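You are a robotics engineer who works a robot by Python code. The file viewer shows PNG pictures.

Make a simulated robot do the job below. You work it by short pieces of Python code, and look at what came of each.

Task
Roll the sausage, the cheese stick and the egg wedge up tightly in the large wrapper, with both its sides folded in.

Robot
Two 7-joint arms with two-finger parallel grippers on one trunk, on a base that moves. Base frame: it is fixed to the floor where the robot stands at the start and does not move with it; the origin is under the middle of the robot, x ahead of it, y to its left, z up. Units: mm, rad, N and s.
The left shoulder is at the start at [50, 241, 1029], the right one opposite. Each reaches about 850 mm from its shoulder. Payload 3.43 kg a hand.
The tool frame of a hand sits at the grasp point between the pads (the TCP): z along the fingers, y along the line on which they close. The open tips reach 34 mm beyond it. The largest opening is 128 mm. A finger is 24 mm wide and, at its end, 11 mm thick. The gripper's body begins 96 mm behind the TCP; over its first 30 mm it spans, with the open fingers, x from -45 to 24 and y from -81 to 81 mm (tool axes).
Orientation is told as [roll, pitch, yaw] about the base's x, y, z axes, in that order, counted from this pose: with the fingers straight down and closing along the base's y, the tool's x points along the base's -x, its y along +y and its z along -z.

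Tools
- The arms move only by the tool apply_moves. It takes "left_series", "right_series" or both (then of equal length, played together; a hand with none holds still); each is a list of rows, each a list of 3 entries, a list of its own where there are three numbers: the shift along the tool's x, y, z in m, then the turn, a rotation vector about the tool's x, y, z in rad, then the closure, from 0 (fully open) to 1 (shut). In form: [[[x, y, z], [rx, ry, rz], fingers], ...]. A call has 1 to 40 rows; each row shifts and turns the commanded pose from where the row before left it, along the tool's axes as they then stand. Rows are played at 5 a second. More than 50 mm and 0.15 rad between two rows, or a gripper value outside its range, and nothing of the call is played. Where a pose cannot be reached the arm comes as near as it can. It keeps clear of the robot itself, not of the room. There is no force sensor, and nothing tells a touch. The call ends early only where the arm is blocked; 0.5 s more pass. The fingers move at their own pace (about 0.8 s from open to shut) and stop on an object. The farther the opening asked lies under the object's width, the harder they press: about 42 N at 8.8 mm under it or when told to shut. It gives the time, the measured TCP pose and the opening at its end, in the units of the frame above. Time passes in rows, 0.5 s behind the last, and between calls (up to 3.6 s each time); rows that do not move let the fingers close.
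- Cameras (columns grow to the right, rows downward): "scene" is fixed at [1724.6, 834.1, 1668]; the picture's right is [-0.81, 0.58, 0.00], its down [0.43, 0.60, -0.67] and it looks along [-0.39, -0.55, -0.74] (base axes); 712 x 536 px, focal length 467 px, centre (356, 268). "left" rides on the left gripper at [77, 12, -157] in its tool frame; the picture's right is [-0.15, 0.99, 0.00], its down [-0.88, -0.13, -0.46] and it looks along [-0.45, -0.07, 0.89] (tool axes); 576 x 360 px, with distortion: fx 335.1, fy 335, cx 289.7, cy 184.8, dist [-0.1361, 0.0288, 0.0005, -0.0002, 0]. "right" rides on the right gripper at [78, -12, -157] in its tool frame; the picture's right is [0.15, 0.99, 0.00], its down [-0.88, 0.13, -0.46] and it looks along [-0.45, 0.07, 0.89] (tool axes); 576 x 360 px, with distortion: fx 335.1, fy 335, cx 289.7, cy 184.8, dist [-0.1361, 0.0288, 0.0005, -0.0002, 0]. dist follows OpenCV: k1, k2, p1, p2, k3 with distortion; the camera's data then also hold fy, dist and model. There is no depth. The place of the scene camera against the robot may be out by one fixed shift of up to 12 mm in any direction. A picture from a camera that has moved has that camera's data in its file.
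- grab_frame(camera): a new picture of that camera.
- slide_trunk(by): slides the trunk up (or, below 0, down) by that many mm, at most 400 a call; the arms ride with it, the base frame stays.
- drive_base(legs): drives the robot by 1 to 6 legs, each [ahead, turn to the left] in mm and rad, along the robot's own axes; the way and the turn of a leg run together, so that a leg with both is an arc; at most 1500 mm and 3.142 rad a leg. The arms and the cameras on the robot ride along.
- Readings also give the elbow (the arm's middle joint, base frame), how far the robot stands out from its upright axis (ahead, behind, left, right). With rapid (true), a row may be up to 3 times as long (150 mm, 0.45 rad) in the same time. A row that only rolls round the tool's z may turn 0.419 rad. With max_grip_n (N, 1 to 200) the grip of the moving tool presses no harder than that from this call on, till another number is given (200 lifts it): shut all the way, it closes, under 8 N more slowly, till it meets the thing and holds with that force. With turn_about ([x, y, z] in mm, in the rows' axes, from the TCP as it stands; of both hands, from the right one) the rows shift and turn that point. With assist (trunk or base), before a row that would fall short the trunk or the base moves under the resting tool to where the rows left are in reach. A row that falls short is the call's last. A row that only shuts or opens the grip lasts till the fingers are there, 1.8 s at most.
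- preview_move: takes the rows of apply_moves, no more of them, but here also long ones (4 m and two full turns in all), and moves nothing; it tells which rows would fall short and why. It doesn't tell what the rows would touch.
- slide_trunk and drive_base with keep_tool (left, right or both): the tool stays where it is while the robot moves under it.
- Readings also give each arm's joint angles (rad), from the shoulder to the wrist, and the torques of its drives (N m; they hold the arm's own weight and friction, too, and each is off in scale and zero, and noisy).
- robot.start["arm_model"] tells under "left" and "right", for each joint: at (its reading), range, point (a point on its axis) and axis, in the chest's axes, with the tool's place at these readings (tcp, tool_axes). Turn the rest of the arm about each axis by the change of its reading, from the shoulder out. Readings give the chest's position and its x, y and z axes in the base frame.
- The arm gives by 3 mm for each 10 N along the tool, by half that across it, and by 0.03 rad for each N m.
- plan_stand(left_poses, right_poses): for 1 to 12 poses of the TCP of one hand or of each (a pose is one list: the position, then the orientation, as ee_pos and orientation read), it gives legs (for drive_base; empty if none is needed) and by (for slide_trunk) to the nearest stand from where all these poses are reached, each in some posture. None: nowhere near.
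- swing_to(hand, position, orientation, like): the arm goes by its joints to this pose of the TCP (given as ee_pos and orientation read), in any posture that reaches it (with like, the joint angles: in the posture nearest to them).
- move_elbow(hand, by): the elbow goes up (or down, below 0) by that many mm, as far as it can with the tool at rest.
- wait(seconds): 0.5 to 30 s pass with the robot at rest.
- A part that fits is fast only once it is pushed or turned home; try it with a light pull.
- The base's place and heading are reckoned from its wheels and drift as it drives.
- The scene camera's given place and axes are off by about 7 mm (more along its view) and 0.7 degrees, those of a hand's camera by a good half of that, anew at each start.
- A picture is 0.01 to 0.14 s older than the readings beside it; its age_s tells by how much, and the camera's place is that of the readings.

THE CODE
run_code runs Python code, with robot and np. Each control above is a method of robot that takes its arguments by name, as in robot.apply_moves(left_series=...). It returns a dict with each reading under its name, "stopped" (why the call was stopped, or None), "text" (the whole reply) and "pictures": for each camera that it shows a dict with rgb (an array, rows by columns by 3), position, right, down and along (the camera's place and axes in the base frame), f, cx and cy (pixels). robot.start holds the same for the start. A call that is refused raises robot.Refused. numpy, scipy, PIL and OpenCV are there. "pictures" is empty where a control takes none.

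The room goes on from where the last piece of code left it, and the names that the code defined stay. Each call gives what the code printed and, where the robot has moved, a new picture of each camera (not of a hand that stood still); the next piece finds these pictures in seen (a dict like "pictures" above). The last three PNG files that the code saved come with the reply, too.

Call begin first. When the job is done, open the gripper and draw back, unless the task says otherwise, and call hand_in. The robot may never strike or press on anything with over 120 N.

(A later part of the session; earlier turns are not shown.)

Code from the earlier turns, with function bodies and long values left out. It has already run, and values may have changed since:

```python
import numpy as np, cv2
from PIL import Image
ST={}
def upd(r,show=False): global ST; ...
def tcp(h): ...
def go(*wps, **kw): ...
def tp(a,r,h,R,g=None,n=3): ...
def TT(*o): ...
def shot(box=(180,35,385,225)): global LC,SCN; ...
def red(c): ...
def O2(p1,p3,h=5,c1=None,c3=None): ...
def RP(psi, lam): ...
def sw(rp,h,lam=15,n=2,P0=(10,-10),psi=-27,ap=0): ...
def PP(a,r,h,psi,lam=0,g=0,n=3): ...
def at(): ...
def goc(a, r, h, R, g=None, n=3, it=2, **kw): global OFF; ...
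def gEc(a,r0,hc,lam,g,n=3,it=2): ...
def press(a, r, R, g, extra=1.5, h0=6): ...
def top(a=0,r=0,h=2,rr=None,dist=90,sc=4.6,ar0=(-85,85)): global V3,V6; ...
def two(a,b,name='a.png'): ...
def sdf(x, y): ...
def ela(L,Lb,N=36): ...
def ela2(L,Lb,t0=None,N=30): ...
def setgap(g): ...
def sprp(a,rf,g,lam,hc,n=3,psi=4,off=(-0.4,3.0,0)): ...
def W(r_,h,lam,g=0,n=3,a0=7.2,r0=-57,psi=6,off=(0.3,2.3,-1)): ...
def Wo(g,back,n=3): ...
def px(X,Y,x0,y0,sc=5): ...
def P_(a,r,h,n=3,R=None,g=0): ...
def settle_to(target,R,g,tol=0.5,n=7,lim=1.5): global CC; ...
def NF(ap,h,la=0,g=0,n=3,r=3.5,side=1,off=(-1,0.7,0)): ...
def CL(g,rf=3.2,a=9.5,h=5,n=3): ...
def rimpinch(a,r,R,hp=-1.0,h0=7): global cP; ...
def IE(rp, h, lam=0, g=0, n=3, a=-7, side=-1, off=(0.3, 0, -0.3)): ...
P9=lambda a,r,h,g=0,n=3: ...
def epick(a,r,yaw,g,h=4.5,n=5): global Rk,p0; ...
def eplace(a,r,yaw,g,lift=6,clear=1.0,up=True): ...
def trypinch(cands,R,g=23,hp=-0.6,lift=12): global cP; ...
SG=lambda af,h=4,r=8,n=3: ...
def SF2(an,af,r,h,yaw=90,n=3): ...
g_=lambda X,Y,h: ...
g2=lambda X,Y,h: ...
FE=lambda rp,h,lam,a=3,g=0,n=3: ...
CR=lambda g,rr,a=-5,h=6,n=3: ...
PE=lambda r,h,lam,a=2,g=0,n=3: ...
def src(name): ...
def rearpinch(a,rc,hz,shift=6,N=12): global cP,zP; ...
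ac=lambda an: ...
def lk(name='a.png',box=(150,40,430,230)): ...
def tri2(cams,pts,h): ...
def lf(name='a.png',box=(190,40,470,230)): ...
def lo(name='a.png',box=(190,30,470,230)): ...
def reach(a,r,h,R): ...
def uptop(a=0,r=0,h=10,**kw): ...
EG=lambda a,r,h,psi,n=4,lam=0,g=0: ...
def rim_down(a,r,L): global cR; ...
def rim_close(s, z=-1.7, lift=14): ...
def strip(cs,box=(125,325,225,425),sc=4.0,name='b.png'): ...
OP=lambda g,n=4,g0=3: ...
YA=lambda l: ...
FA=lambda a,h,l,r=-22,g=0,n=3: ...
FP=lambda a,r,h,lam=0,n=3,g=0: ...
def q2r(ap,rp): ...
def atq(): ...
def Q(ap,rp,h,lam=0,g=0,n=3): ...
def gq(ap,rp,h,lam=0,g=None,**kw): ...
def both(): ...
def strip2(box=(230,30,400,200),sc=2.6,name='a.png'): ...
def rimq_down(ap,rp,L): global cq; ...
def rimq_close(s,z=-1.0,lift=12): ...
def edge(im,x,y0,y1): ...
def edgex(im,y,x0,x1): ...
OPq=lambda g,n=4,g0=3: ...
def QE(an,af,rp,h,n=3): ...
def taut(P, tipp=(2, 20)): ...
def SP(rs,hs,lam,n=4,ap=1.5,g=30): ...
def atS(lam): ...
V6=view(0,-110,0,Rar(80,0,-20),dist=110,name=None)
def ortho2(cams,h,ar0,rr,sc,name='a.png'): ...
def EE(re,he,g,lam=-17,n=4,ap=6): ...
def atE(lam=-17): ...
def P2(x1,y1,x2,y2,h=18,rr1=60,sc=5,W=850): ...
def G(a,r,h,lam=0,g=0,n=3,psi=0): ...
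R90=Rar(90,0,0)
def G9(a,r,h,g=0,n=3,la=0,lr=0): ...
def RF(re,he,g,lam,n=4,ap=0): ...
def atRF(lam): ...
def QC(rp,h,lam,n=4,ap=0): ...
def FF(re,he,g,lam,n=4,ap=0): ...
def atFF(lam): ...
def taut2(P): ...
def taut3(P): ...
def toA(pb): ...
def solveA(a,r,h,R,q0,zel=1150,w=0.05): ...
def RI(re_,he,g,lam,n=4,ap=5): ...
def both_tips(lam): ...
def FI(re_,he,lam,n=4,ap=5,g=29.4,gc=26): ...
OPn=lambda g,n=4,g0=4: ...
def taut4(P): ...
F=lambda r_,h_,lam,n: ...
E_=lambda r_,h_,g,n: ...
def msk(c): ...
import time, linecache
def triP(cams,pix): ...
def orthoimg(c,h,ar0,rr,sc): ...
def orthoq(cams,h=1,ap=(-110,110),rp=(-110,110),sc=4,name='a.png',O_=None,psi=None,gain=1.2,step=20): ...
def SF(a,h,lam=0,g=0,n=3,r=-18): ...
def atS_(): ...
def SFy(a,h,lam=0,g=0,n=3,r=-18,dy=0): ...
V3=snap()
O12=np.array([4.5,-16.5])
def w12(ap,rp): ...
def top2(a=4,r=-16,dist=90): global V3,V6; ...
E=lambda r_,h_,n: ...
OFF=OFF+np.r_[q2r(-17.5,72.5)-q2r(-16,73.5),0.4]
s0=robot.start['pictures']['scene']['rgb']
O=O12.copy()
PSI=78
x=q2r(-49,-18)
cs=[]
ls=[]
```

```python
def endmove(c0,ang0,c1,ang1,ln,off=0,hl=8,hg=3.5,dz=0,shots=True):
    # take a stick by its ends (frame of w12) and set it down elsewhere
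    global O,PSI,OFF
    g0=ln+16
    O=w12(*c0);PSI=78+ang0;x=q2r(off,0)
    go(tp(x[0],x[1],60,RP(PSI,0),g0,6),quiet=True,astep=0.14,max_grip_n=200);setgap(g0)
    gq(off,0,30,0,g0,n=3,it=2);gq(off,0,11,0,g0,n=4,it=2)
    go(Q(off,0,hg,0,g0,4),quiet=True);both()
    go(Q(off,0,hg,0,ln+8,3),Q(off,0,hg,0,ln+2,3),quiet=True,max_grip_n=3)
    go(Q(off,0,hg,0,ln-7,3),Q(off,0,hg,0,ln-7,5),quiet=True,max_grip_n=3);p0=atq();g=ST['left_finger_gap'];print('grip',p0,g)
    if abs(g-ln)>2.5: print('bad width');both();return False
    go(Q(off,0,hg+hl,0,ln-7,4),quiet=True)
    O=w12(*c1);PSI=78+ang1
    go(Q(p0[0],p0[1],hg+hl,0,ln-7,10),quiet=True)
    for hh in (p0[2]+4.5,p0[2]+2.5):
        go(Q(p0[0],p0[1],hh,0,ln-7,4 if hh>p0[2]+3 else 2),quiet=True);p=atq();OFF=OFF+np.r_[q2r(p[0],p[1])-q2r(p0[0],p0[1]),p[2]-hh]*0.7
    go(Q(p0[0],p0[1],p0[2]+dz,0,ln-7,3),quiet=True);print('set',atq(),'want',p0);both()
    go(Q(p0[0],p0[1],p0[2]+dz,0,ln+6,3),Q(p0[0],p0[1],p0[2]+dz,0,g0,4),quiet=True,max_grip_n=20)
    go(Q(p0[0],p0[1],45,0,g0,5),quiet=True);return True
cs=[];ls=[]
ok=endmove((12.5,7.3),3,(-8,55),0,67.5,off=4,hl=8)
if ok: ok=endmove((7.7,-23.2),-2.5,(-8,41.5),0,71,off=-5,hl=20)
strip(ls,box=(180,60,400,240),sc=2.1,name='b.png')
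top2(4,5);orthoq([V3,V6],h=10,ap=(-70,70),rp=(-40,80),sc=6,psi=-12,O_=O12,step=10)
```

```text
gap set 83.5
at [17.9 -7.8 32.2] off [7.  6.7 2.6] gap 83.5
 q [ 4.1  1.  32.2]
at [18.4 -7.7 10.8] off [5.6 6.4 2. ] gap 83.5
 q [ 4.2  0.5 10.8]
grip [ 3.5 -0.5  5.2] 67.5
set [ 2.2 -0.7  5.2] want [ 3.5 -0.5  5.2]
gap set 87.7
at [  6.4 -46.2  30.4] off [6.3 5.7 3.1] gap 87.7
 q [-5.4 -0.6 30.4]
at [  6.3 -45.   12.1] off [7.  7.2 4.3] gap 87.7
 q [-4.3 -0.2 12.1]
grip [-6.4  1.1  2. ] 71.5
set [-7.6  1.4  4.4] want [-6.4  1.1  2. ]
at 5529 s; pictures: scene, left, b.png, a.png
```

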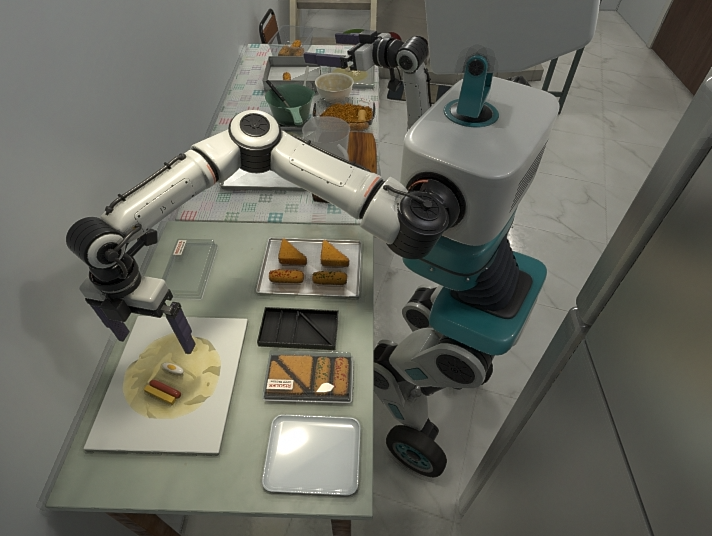

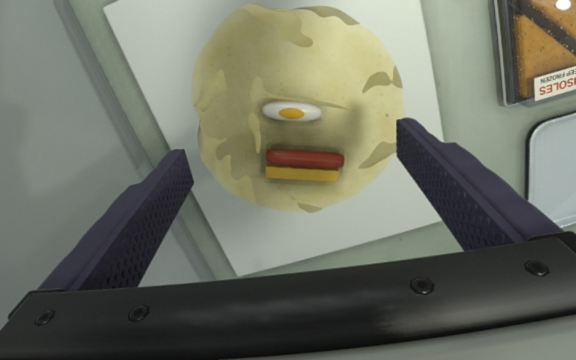

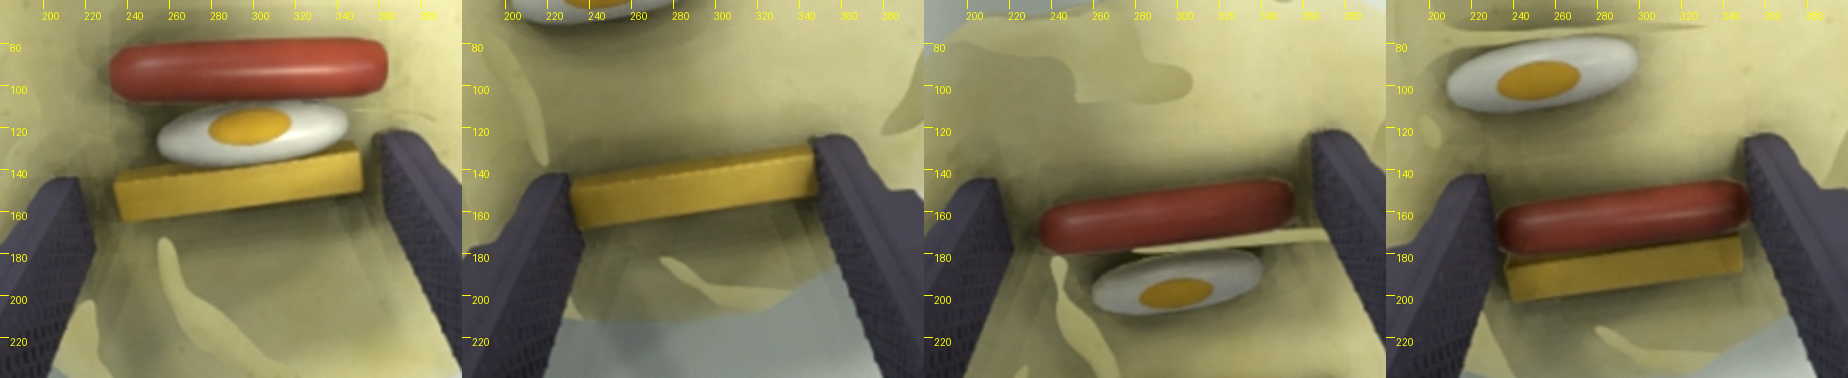

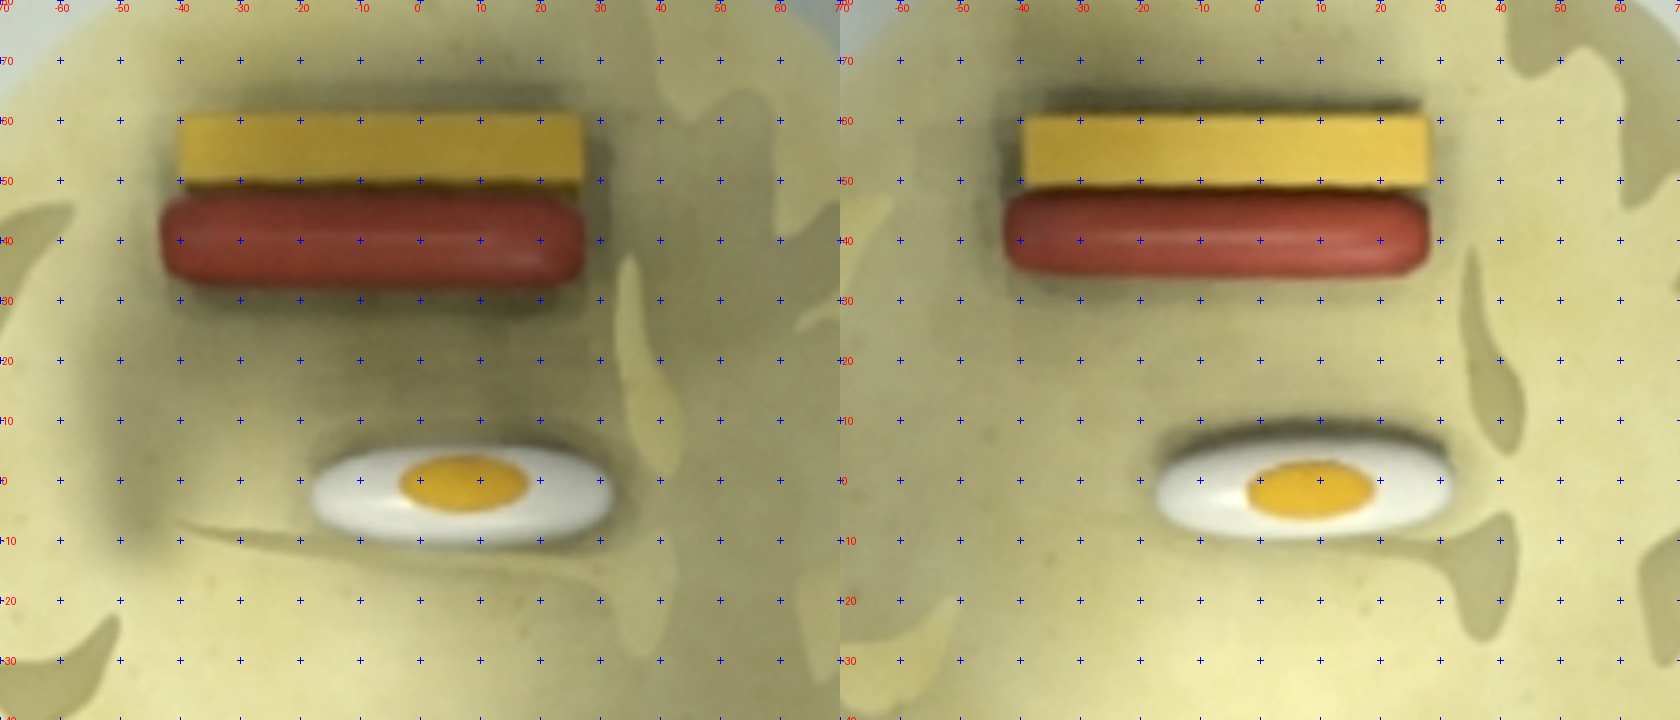

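```python
import time
for n in ['go','tp','RP','atq','Q','gq','q2r','w12','rimq_down','rimq_close','EE','RF','FF','RI','FI','both_tips','SF','SFy','top2','orthoq','endmove','both','strip','view','setgap','G','goc']:
    try:
        print('#####',n); src(n)
    except Exception as e: print(n,e)
```

```text
##### go
##### tp
##### RP
##### atq
##### Q
##### gq
##### q2r
##### w12
##### rimq_down
##### rimq_close
##### EE
##### RF
##### FF
##### RI
##### FI
##### both_tips
##### SF
##### SFy
##### top2
##### orthoq
##### endmove
##### both
##### strip
##### view
##### setgap
##### G
##### goc
at 5529 s; pictures: none, as the robot has not moved
```

```python
for n in ['go','tp','RP','Rar','R90','atq','Q','gq','q2r','w12','rimq_down','rimq_close','EE','RF','FF','RI','FI','both_tips','SF','SFy','atS_','top2','orthoq','endmove','both','strip','view','setgap','G','goc']:
    try:
        print('#####',n); print(src(n))
    except Exception as e: print(n,e)
```

```text
n=3): return (tip(a,r,h,R),R,g,n)\n')
##### RP
('code183', "def RP(psi,lam):\n    # closing along r' (r turned by psi about z), leaning lam toward +r'\n    return Rot.from_rotvec(Zt*np.radians(psi)).as_matrix()@Y0(lam)\n")
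##### Rar
('code44', 'def Rar(yaw=90,lean_a=0,lean_r=0):\n    # yaw: tool azimuth relative to a; lean_a>0: fingers point toward +a; lean_r>0: fingers point toward +r\n    A=T2B([np.cos(np.radians(AZ)),np.sin(np.radians(AZ)),0]);Rr_=np.cross(Zt,A)\n    return Rot.from_rotvec(A*np.radians(lean_r)).as_matrix()@Rot.from_rotvec(-Rr_*np.radians(lean_a)).as_matrix()@RTt(AZ+yaw,0,0)\n')
##### R90
None
##### atq
('code525', 'def atq():\n    p=at();t=np.radians(PSI);d=p[:2]-O\n    return np.round([d[0]*np.cos(t)+d[1]*np.sin(t),-d[0]*np.sin(t)+d[1]*np.cos(t),p[2]],1)\n')
##### Q
('code525', 'def Q(ap,rp,h,lam=0,g=0,n=3):\n    x=q2r(ap,rp);return tp(x[0]-OFF[0],x[1]-OFF[1],h-OFF[2],RP(PSI,lam),g,n)\n')
##### gq
('code525', "def gq(ap,rp,h,lam=0,g=None,**kw):\n    x=q2r(ap,rp);goc(x[0],x[1],h,RP(PSI,lam),g,**kw);print(' q',atq())\n")
##### q2r
('code525', 'def q2r(ap,rp):\n    t=np.radians(PSI);return O+np.array([ap*np.cos(t)-rp*np.sin(t),ap*np.sin(t)+rp*np.cos(t)])\n')
##### w12
('code784', 'def w12(ap,rp):\n    t=np.radians(-12);return O12+np.array([ap*np.cos(t)-rp*np.sin(t),ap*np.sin(t)+rp*np.cos(t)])\n')
##### rimq_down
('code533', 'def rimq_down(ap,rp,L):\n    global cq\n    x=q2r(ap,rp)\n    go(tp(x[0],x[1],40,RP(PSI,L),24,4),quiet=True,max_grip_n=200);setgap(23)\n    gq(ap,rp,18,L,23,n=3,it=1)\n    gq(ap,rp,7,L,23,n=4,it=2)\n    cq=(ap,rp)\n')
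##### rimq_close
('code533', "def rimq_close(s,z=-1.0,lift=12):\n    ap,rp=cq\n    go(Q(ap,rp,3,3*s,23,2),Q(ap,rp,1,3*s,23,2),Q(ap,rp,z,3*s,23,2),quiet=True);print('down',atq())\n    go(Q(ap,rp+4.5*s,z,3*s,14,3),Q(ap,rp+4.5*s,z,3*s,13,2),quiet=True,max_grip_n=15)\n    go(Q(ap,rp+5*s,z,2*s,12,2),Q(ap,rp+6.5*s,z,2*s,6,3),quiet=True,max_grip_n=15)\n    go(Q(ap,rp+8*s,z,2*s,0,3),Q(ap,rp+8*s,z,2*s,0,2),quiet=True,max_grip_n=15);print('shut',atq(),ST['left_finger_gap'])\n    go(Q(ap,rp+11*s,lift,0,0,3),quiet=True);print('up',atq(),ST['left_finger_gap'])\n")
##### EE
('code567', 'def EE(re,he,g,lam=-17,n=4,ap=6):\n    l=np.radians(lam);return Q(ap,re+g/2*np.cos(l),he+g/2*np.sin(l),lam,g,n)\n')
##### RF
('code601', 'def RF(re,he,g,lam,n=4,ap=0):\n    l=np.radians(lam);d=g/2+11;return Q(ap,re-d*np.cos(l),he-d*np.sin(l),lam,g,n)\n')
##### FF
('code609', 'def FF(re,he,g,lam,n=4,ap=0):\n    l=np.radians(lam);d=g/2+11;return Q(ap,re+d*np.cos(l),he+d*np.sin(l),lam,g,n)\n')
##### RI
('code665', 'def RI(re_,he,g,lam,n=4,ap=5):\n    l=np.radians(lam);return Q(ap,re_-g/2*np.cos(l),he-g/2*np.sin(l),lam,g,n)\n')
##### FI
('code669', 'def FI(re_,he,lam,n=4,ap=5,g=29.4,gc=26):\n    l=np.radians(lam);return Q(ap,re_+g/2*np.cos(l),he+g/2*np.sin(l),lam,gc,n)\n')
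##### both_tips
('code665', "def both_tips(lam):\n    l=np.radians(lam);p=atq();g=ST['left_finger_gap'];n=np.array([np.cos(l),np.sin(l)])\n    print('a',p[0],'front',np.round(p[1:]-g/2*n,1),'rear',np.round(p[1:]+g/2*n,1),'gap',g,'elbow z',ST['left_elbow'][2])\n")
##### SF
('code774', 'def SF(a,h,lam=0,g=0,n=3,r=-18): return Q(r,-a,h,lam,g,n)\n')
##### SFy
('code776', 'def SFy(a,h,lam=0,g=0,n=3,r=-18,dy=0):\n    x=q2r(r,-a);return tp(x[0]-OFF[0],x[1]-OFF[1],h-OFF[2],RP(PSI+dy,lam),g,n)\n')
##### atS_
('code774', "def atS_(): p=atq();return [-p[1],p[0],p[2],ST['left_finger_gap']]\n")
##### top2
('code786', "def top2(a=4,r=-16,dist=90):\n    global V3,V6\n    go(tp(a,r,95,tcp('left')[1],None,3),quiet=True,max_grip_n=200)\n    go(tp(a,r,95,Rar(90,0,0),110,5),quiet=True,astep=0.14)\n    view(a,r+10,10,Rar(90,0,-24),dist=dist,name=None,g=125);upd(robot.wait(seconds=0.5));V6=snap()\n    view(a,r,10,Rar(90,0,0),dist=dist,name=None,g=125);upd(robot.wait(seconds=0.5));V3=snap()\n")
##### orthoq
('code772', "def orthoq(cams,h=1,ap=(-110,110),rp=(-110,110),sc=4,name='a.png',O_=None,psi=None,gain=1.2,step=20):\n    O_=O if O_ is None else np.array(O_,float);t=np.radians(PSI if psi is None else psi)\n    X,Y=np.meshgrid(np.arange(ap[0],ap[1],1/sc),np.arange(rp[1],rp[0],-1/sc))\n    A=O_[0]+X*np.cos(t)-Y*np.sin(t);R_=O_[1]+X*np.sin(t)+Y*np.cos(t);t=np.radians(AZ)\n    Pb=np.stack([WC[0]+A*np.cos(t)-R_*np.sin(t),WC[1]+A*np.sin(t)+R_*np.cos(t),0*A+793.2+h],-1).reshape(-1,3)@RT.T;out=[]\n    for c in cams:\n        uv=proj(c,Pb).astype(np.float32).reshape(*A.shape,2)\n        I=Image.fromarray(cv2.remap(np.clip(c['rgb']*gain,0,255).astype(np.uint8),uv[...,0],uv[...,1],cv2.INTER_CUBIC));d=ImageDraw.Draw(I)\n        for a in range(-140,141,step):\n            for r in range(-160,161,step):\n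                x=(a-ap[0])*sc;y=(rp[1]-r)*sc;d.line([(x-3,y),(x+3,y)],fill='blue');d.line([(x,y-3),(x,y+3)],fill='blue')\n                if a==0: d.text((2,y-5),str(r),fill='red')\n            d.text(((a-ap[0])*sc-5,2),str(a),fill='red')\n        out.append(I)\n    I=Image.new('RGB',(sum(i.width for i in out),out[0].height));x=0\n    for i in out: I.paste(i,(x,0));x+=i.width\n    I.save(name)\n")
##### endmove
('code794', "def endmove(c0,ang0,c1,ang1,ln,off=0,hl=8,hg=3.5,dz=0,shots=True):\n    # take a stick by its ends (frame of w12) and set it down elsewhere\n    global O,PSI,OFF\n    g0=ln+16\n    O=w12(*c0);PSI=78+ang0;x=q2r(off,0)\n    go(tp(x[0],x[1],60,RP(PSI,0),g0,6),quiet=True,astep=0.14,max_grip_n=200);setgap(g0)\n    gq(off,0,30,0,g0,n=3,it=2);gq(off,0,11,0,g0,n=4,it=2)\n    go(Q(off,0,hg,0,g0,4),quiet=True);both()\n    go(Q(off,0,hg,0,ln+8,3),Q(off,0,hg,0,ln+2,3),quiet=True,max_grip_n=3)\n    go(Q(off,0,hg,0,ln-7,3),Q(off,0,hg,0,ln-7,5),quiet=True,max_grip_n=3);p0=atq();g=ST['left_finger_gap'];print('grip',p0,g)\n    if abs(g-ln)>2.5: print('bad width');both();return False\n    go(Q(off,0,hg+hl,0,ln-7,4),quiet=True)\n    O=w12(*c1);PSI=78+ang1\n    go(Q(p0[0],p0[1],hg+hl,0,ln-7,10),quiet=True)\n    for hh in (p0[2]+4.5,p0[2]+2.5):\n        go(Q(p0[0],p0[1],hh,0,ln-7,4 if hh>p0[2]+3 else 2),quiet=True);p=atq();OFF=OFF+np.r_[q2r(p[0],p[1])-q2r(p0[0],p0[1]),p[2]-hh]*0.7\n    go(Q(p0[0],p0[1],p0[2]+dz,0,ln-7,3),quiet=True);print('set',atq(),'want',p0);both()\n    go(Q(p0[0],p0[1],p0[2]+dz,0,ln+6,3),Q(p0[0],p0[1],p0[2]+dz,0,g0,4),quiet=True,max_grip_n=20)\n    go(Q(p0[0],p0[1],45,0,g0,5),quiet=True);return True\n")
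##### both
('code526', "def both():\n    cs.append(fix(grab('scene'),SE));ls.append(snap())\n")
##### strip
('code481', "def strip(cs,box=(125,325,225,425),sc=4.0,name='b.png'):\n    ims=[crop(c_,box,sc,name=None,gain=1.15,grid=20) for c_ in cs]\n    I=Image.new('RGB',(ims[0].width*len(ims),ims[0].height))\n    for i,m in enumerate(ims): I.paste(m,(i*ims[0].width,0))\n    I.save(name)\n")
##### view
('code106', "def view(a,r,h,R,g=110,dist=75,name='a.png',sc=4,half=(130,100),gain=1.15):\n    # put the point (a,r,h) near the picture centre; fingertips 'dist' short of it along the tool z\n    P=ar(a,r,793.2+h);z=B2T(R[:,2]);x=B2T(R[:,0])\n    T=P-z*(dist+34)+x*(0.35*dist)\n    go((T,R,g,3),quiet=True,step=30)\n    c=snap();u,v=proj(c,[T2B(P)])[0];u=int(u);v=int(v)\n    box=(max(0,u-half[0]),max(0,v-half[1]),min(576,u+half[0]),min(360,v+half[1]))\n    crop(c,box,sc,name=name,gain=gain,grid=20);return c\n")
##### setgap
('code214', "def setgap(g):\n    for i in range(5):\n        upd(robot.apply_moves(left_series=[[[0,0,0],[0,0,0],gap2c(g)]],max_grip_n=200));GR['left']=gap2c(g)\n        if abs(ST['left_finger_gap']-g)<1.2: break\n    print('gap set',ST['left_finger_gap'])\n")
##### G
('code588', 'def G(a,r,h,lam=0,g=0,n=3,psi=0): return tp(a-OFF[0],r-OFF[1],h-OFF[2],RP(psi,lam),g,n)\n')
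##### goc
('code191', "def goc(a,r,h,R,g=None,n=3,it=2,**kw):\n    # go to a fingertip pose in free air and trim off the arm's error\n    global OFF\n    for i in range(it):\n        c=np.array([a,r,h])-OFF\n        go(tp(*c,R,g,n if i==0 else 2),quiet=True,**kw);OFF=at()-c\n        if np.abs(at()-[a,r,h]).max()<0.7: break\n    print('at',at(),'off',np.round(OFF,1),'gap',ST['left_finger_gap'])\n")
at 5529 s; pictures: none, as the robot has not moved
```

```python
O=O12.copy();PSI=-12
top2(4,-5)
orthoq([V3,V6],h=8,ap=(-60,70),rp=(-40,80),sc=6,psi=-12,O_=O12,step=10)
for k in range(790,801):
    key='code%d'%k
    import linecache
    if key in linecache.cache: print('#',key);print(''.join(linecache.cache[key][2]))
```

```text
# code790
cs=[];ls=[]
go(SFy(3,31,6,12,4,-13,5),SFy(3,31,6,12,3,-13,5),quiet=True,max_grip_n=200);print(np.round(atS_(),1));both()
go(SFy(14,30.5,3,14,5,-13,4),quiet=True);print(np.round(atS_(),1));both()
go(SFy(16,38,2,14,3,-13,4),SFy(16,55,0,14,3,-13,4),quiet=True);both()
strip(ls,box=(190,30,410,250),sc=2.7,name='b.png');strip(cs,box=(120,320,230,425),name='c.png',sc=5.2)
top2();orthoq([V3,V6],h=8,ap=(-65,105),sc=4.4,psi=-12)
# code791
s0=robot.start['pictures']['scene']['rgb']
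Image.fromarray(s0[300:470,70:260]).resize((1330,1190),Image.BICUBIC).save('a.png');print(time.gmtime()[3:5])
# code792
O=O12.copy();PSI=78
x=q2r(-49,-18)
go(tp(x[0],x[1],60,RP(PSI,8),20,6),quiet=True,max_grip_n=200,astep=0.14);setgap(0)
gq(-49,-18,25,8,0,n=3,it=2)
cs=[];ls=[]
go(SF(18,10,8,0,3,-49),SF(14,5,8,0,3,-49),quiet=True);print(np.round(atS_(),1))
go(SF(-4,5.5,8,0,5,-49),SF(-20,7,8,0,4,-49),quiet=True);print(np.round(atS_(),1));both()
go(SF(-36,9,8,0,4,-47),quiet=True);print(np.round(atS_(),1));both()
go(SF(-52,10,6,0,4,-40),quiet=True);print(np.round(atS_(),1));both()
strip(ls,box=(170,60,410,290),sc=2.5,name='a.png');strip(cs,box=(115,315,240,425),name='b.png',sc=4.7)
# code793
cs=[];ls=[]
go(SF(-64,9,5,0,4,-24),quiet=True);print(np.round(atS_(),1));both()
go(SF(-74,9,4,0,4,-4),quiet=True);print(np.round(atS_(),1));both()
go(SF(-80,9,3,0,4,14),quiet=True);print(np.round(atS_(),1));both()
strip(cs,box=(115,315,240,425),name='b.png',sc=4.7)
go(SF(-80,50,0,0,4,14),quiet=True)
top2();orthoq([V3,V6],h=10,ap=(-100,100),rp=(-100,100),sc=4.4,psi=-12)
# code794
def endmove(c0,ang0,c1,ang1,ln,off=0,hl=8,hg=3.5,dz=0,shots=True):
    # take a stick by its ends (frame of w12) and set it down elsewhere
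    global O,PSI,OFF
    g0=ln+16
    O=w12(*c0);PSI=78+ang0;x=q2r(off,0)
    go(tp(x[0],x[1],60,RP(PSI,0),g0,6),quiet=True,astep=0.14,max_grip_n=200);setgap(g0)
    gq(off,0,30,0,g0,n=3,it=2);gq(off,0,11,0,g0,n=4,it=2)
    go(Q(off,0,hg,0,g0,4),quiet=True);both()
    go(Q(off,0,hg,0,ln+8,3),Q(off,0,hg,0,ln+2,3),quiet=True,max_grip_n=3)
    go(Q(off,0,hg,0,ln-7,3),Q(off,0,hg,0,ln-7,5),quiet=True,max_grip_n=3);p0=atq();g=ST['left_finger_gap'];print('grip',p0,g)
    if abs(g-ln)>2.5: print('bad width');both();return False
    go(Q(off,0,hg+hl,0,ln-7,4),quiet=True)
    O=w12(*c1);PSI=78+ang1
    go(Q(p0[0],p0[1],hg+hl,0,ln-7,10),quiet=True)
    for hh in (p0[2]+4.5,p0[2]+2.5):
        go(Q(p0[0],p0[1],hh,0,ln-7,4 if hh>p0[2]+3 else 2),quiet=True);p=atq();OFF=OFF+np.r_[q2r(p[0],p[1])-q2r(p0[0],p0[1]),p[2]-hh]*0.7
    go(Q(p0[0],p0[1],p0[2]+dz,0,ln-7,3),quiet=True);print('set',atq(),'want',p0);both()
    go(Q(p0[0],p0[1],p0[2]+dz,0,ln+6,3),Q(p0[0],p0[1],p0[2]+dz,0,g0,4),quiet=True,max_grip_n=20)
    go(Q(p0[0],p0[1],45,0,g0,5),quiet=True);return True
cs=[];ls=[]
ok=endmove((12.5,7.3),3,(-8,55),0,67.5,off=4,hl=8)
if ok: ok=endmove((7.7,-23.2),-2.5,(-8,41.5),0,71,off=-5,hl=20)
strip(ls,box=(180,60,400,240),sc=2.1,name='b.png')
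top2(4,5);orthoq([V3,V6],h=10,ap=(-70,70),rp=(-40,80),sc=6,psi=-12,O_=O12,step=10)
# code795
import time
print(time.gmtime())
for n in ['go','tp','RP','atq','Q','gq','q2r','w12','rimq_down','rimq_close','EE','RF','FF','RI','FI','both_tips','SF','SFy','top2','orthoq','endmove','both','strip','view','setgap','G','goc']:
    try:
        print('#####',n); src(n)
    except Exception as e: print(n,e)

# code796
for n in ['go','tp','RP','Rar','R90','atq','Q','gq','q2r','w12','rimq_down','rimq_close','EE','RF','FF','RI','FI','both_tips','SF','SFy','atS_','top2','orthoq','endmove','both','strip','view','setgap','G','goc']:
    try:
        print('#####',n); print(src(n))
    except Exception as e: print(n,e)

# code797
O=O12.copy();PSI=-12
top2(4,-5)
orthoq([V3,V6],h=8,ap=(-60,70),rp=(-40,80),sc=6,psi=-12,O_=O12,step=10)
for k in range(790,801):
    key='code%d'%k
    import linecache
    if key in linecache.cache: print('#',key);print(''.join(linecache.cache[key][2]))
at 5534 s; pictures: scene, left, a.png
```

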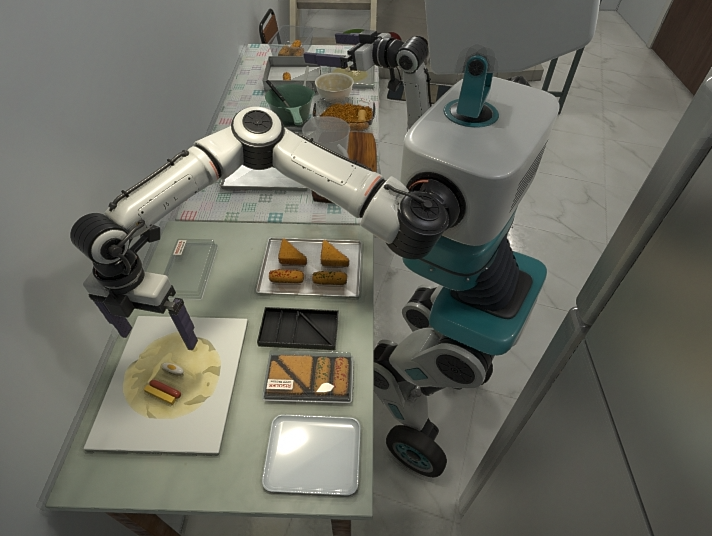

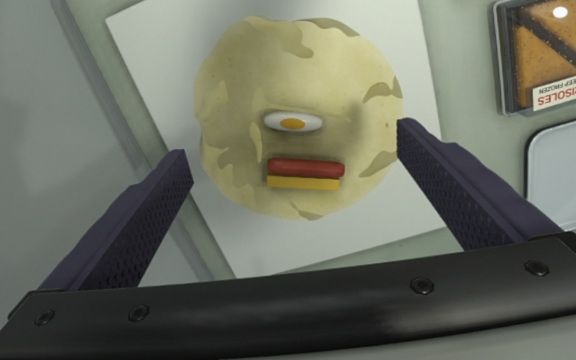

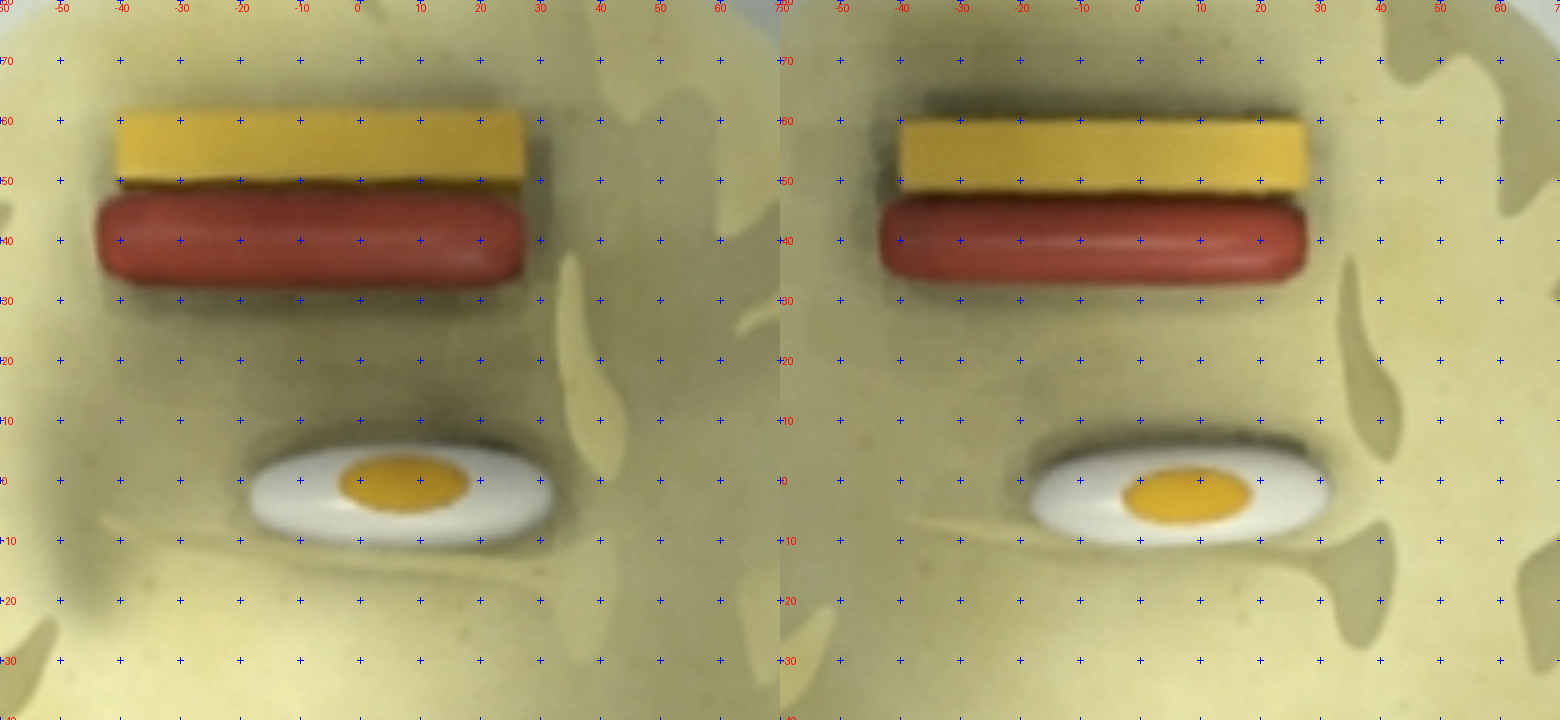

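```python
O=O12.copy();PSI=-12
x=q2r(7,-2.5)
go(tp(x[0],x[1],85,R90,40,5),quiet=True,max_grip_n=200,astep=0.14)
upd(robot.move_elbow(hand='left',by=200))
go(tp(x[0],x[1],55,RP(PSI,-9),30,7),quiet=True,astep=0.14);setgap(28);print(ST['left_elbow'])
gq(7,-2.9,28,-9,28,n=3,it=2)
gq(7,-2.9,14,-9,28,n=3,it=2)
cs=[];ls=[]
go(Q(7,-2.9,9,-9,28,3),Q(7,-2.9,6.3,-9,28,3),quiet=True);print(atq());both()
go(Q(7,-2.9,5.6,-9,21,3),Q(7,-2.9,5.2,-9,17,3),quiet=True,max_grip_n=4)
go(Q(7,-2.9,5.2,-9,9,3),Q(7,-2.9,5.2,-9,9,4),quiet=True,max_grip_n=4);pE=atq();print(pE,ST['left_finger_gap']);both()
go(Q(7,-2.9,11,-9,9,3),Q(5,0,42,-9,9,4),quiet=True);print(atq(),ST['left_finger_gap']);both()
strip(ls,box=(220,70,370,220),sc=3.8,name='a.png')
```

```text
gap set 28.3
[1519.1, 241.1, 1243.1]
at [ 10.  -20.1  28.4] off [6.  6.4 4.3] gap 28.3
 q [ 6.1 -2.4 28.4]
at [ 10.8 -19.3  14.8] off [6.9 6.8 3.6] gap 28.3
 q [ 6.7 -1.4 14.8]
[ 6.3 -5.2  7.9]
[ 7.  -4.7  5.8] 15.7
[ 5.9 -0.8 42.8] 15.7
at 5552 s; pictures: scene, left, a.png
```

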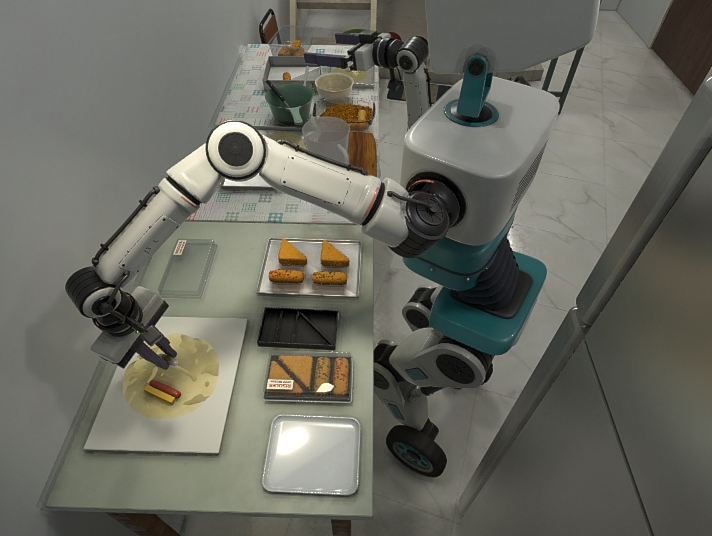

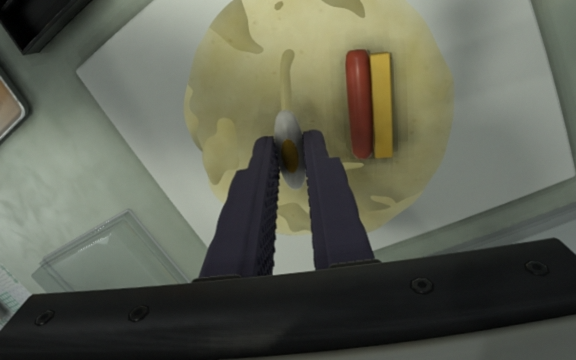

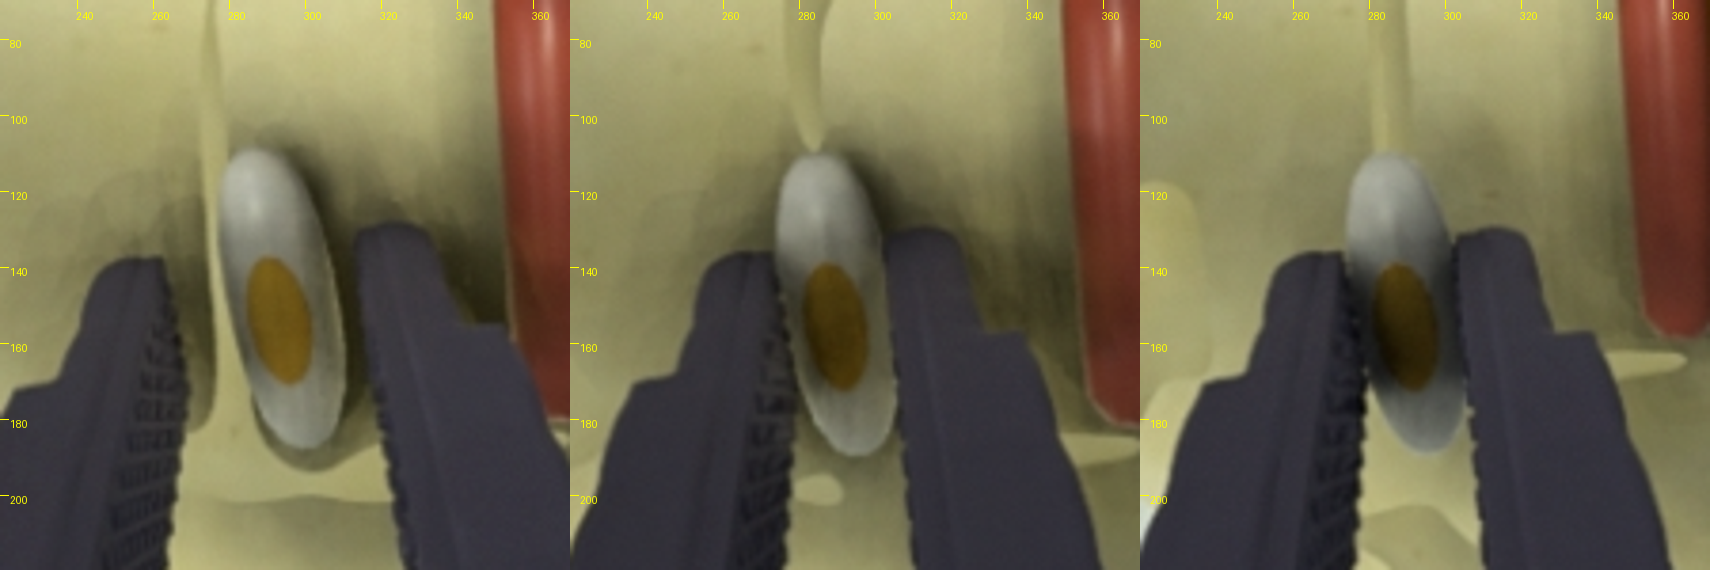

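```python
L=-20;A0=-7;R0=51.7
go(Q(A0,R0,48,L,9,12),quiet=True);print(atq())
go(Q(A0,R0,29,L,9,4),quiet=True);p=atq();OFF=OFF+np.r_[q2r(p[0],p[1])-q2r(A0,R0),p[2]-29];print(p,OFF)
go(Q(A0,R0,24,L,9,3),quiet=True);p=atq();OFF=OFF+0.7*np.r_[q2r(p[0],p[1])-q2r(A0,R0),p[2]-24];print(p,OFF)
cs=[];ls=[];both()
go(Q(A0,R0-0.3,20.5,L,9,3),Q(A0,R0-0.3,18.3,L,9,3),quiet=True);print(atq(),ST['left_finger_gap']);both()
strip(ls,box=(220,70,370,220),sc=4.8,name='a.png');strip(cs,box=(125,350,205,425),name='b.png',sc=7)
```

```text
Traceback (most recent call last):
  File "code85", line 2, in Y0
    def Y0(l): return Rar(0,0,l)
                      ~~~^^^^^^^
  File "code44", line 5, in Rar
    return Rot.from_rotvec(A*np.radians(lean_r)).as_matrix()@Rot.from_rotvec(-Rr_*np.radians(lean_a)).as_matrix()@RTt(AZ+yaw,0,0)
                                                                                                                  ~~~^^^^^^^^^^^^
  File "code18", line 2, in RTt
    def RTt(az=0,tilt=0,roll=0): return Rtool(TH+np.radians(az),np.radians(tilt),np.radians(roll))
                                        ~~~~~^^^^^^^^^^^^^^^^^^^^^^^^^^^^^^^^^^^^^^^^^^^^^^^^^^^^^
  File "code5", line 6, in Rtool
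    return Rot.from_euler('z',az).as_matrix()@Rot.from_euler('y',-tilt).as_matrix()@R0@Rot.from_euler('z',roll).as_matrix()
           ~~~~~~~~~~~~~~~~~~~~~~~~~~~~~~~~~~~~~~~~~~~~~~~~~~~~~~~~~~~~~~~~~~~~~~~~^~~
ValueError: matmul: Input operand 1 does not have enough dimensions (has 0, gufunc core with signature (n?,k),(k,m?)->(n?,m?) requires 1)
at 5552 s; pictures: none, as the robot has not moved
```

```python
R0=np.diag([-1.,1,-1])
print(atq(), np.round(tcp('left')[1]-RP(PSI,-9),2))
L=-20;ea=-7;er=51.7
go(Q(ea,er,48,L,9,12),quiet=True);print(atq())
go(Q(ea,er,29,L,9,4),quiet=True);p=atq();OFF=OFF+np.r_[q2r(p[0],p[1])-q2r(ea,er),p[2]-29];print(p,OFF)
go(Q(ea,er,24,L,9,3),quiet=True);p=atq();OFF=OFF+0.7*np.r_[q2r(p[0],p[1])-q2r(ea,er),p[2]-24];print(p,OFF)
cs=[];ls=[];both()
go(Q(ea,er-0.3,20.5,L,9,3),Q(ea,er-0.3,18.3,L,9,3),quiet=True);print(atq(),ST['left_finger_gap']);both()
strip(ls,box=(220,70,370,220),sc=4.8,name='a.png');strip(cs,box=(125,350,205,425),name='b.png',sc=7)
```

```text
[ 5.9 -0.8 42.8] [[ 0.    0.   -0.01]
 [ 0.   -0.    0.  ]
 [ 0.01 -0.01  0.  ]]
[-7.  51.4 48.6]
[-6.9 49.9 29.2] [6.6  5.04 3.81]
[-7.7 53.2 24.3] [6.34 6.17 4.02]
[-5.3 51.6 18.5] 15.7
at 5558 s; pictures: scene, left, a.png, b.png
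```

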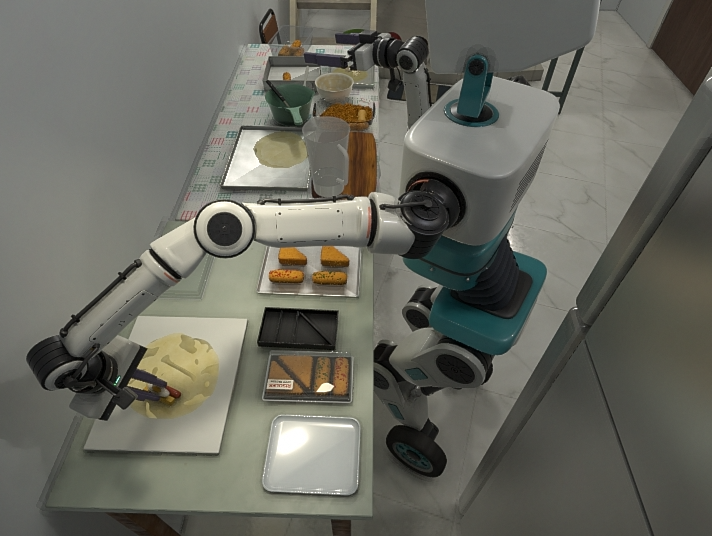

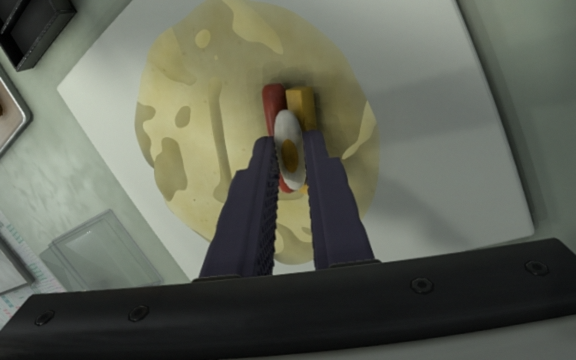

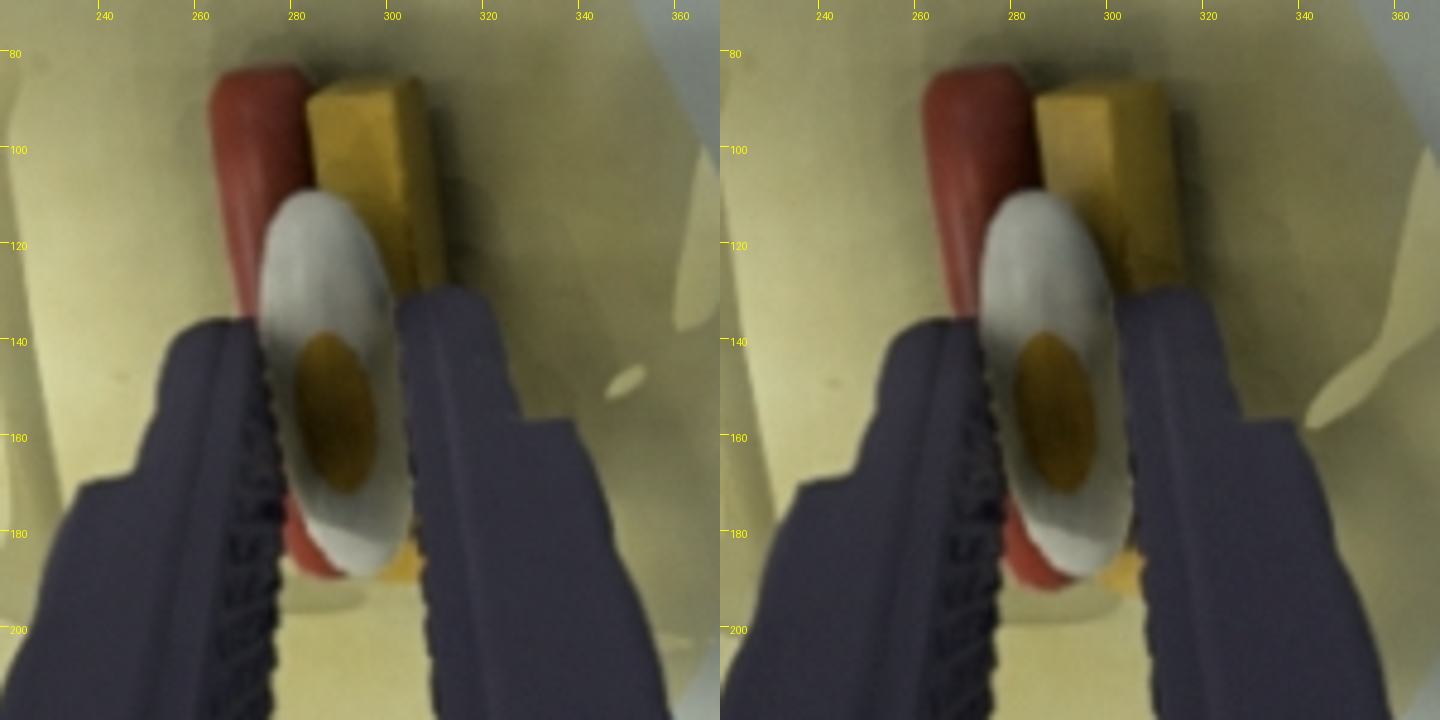

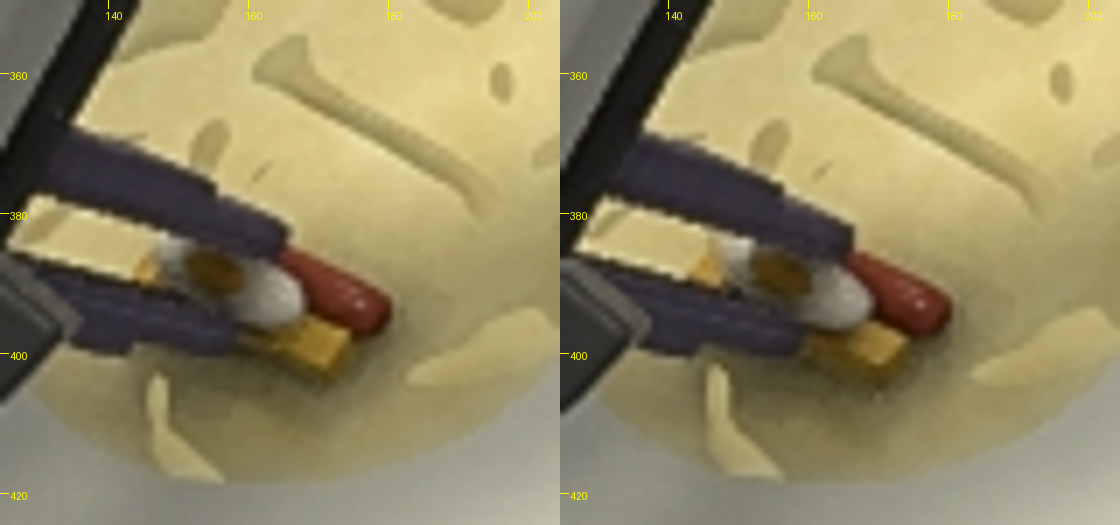

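```python
cs=[];ls=[]
go(Q(ea-1,er-0.5,19.6,L,9,3),quiet=True);print(atq());both()
go(Q(ea-1,er-1.2,20.4,L,18,3),Q(ea-1,er-1.7,21.4,L,22,3),Q(ea-1,er-1.7,21.4,L,22,2),quiet=True,max_grip_n=20);print(atq(),ST['left_finger_gap']);both()
go(Q(ea-1,er+2,31,L,26,4),Q(ea-1,er+8,50,L,26,3),quiet=True);both()
strip(ls,box=(220,70,370,220),sc=3.8,name='b.png')
top2(4,5);orthoq([V3,V6],h=12,ap=(-60,70),rp=(-40,80),sc=6,psi=-12,O_=O12,step=10)
```

```text
[-7.7 50.7 19.1]
[-6.2 50.7 21.3] 21.5
at 5571 s; pictures: scene, left, b.png, a.png
```

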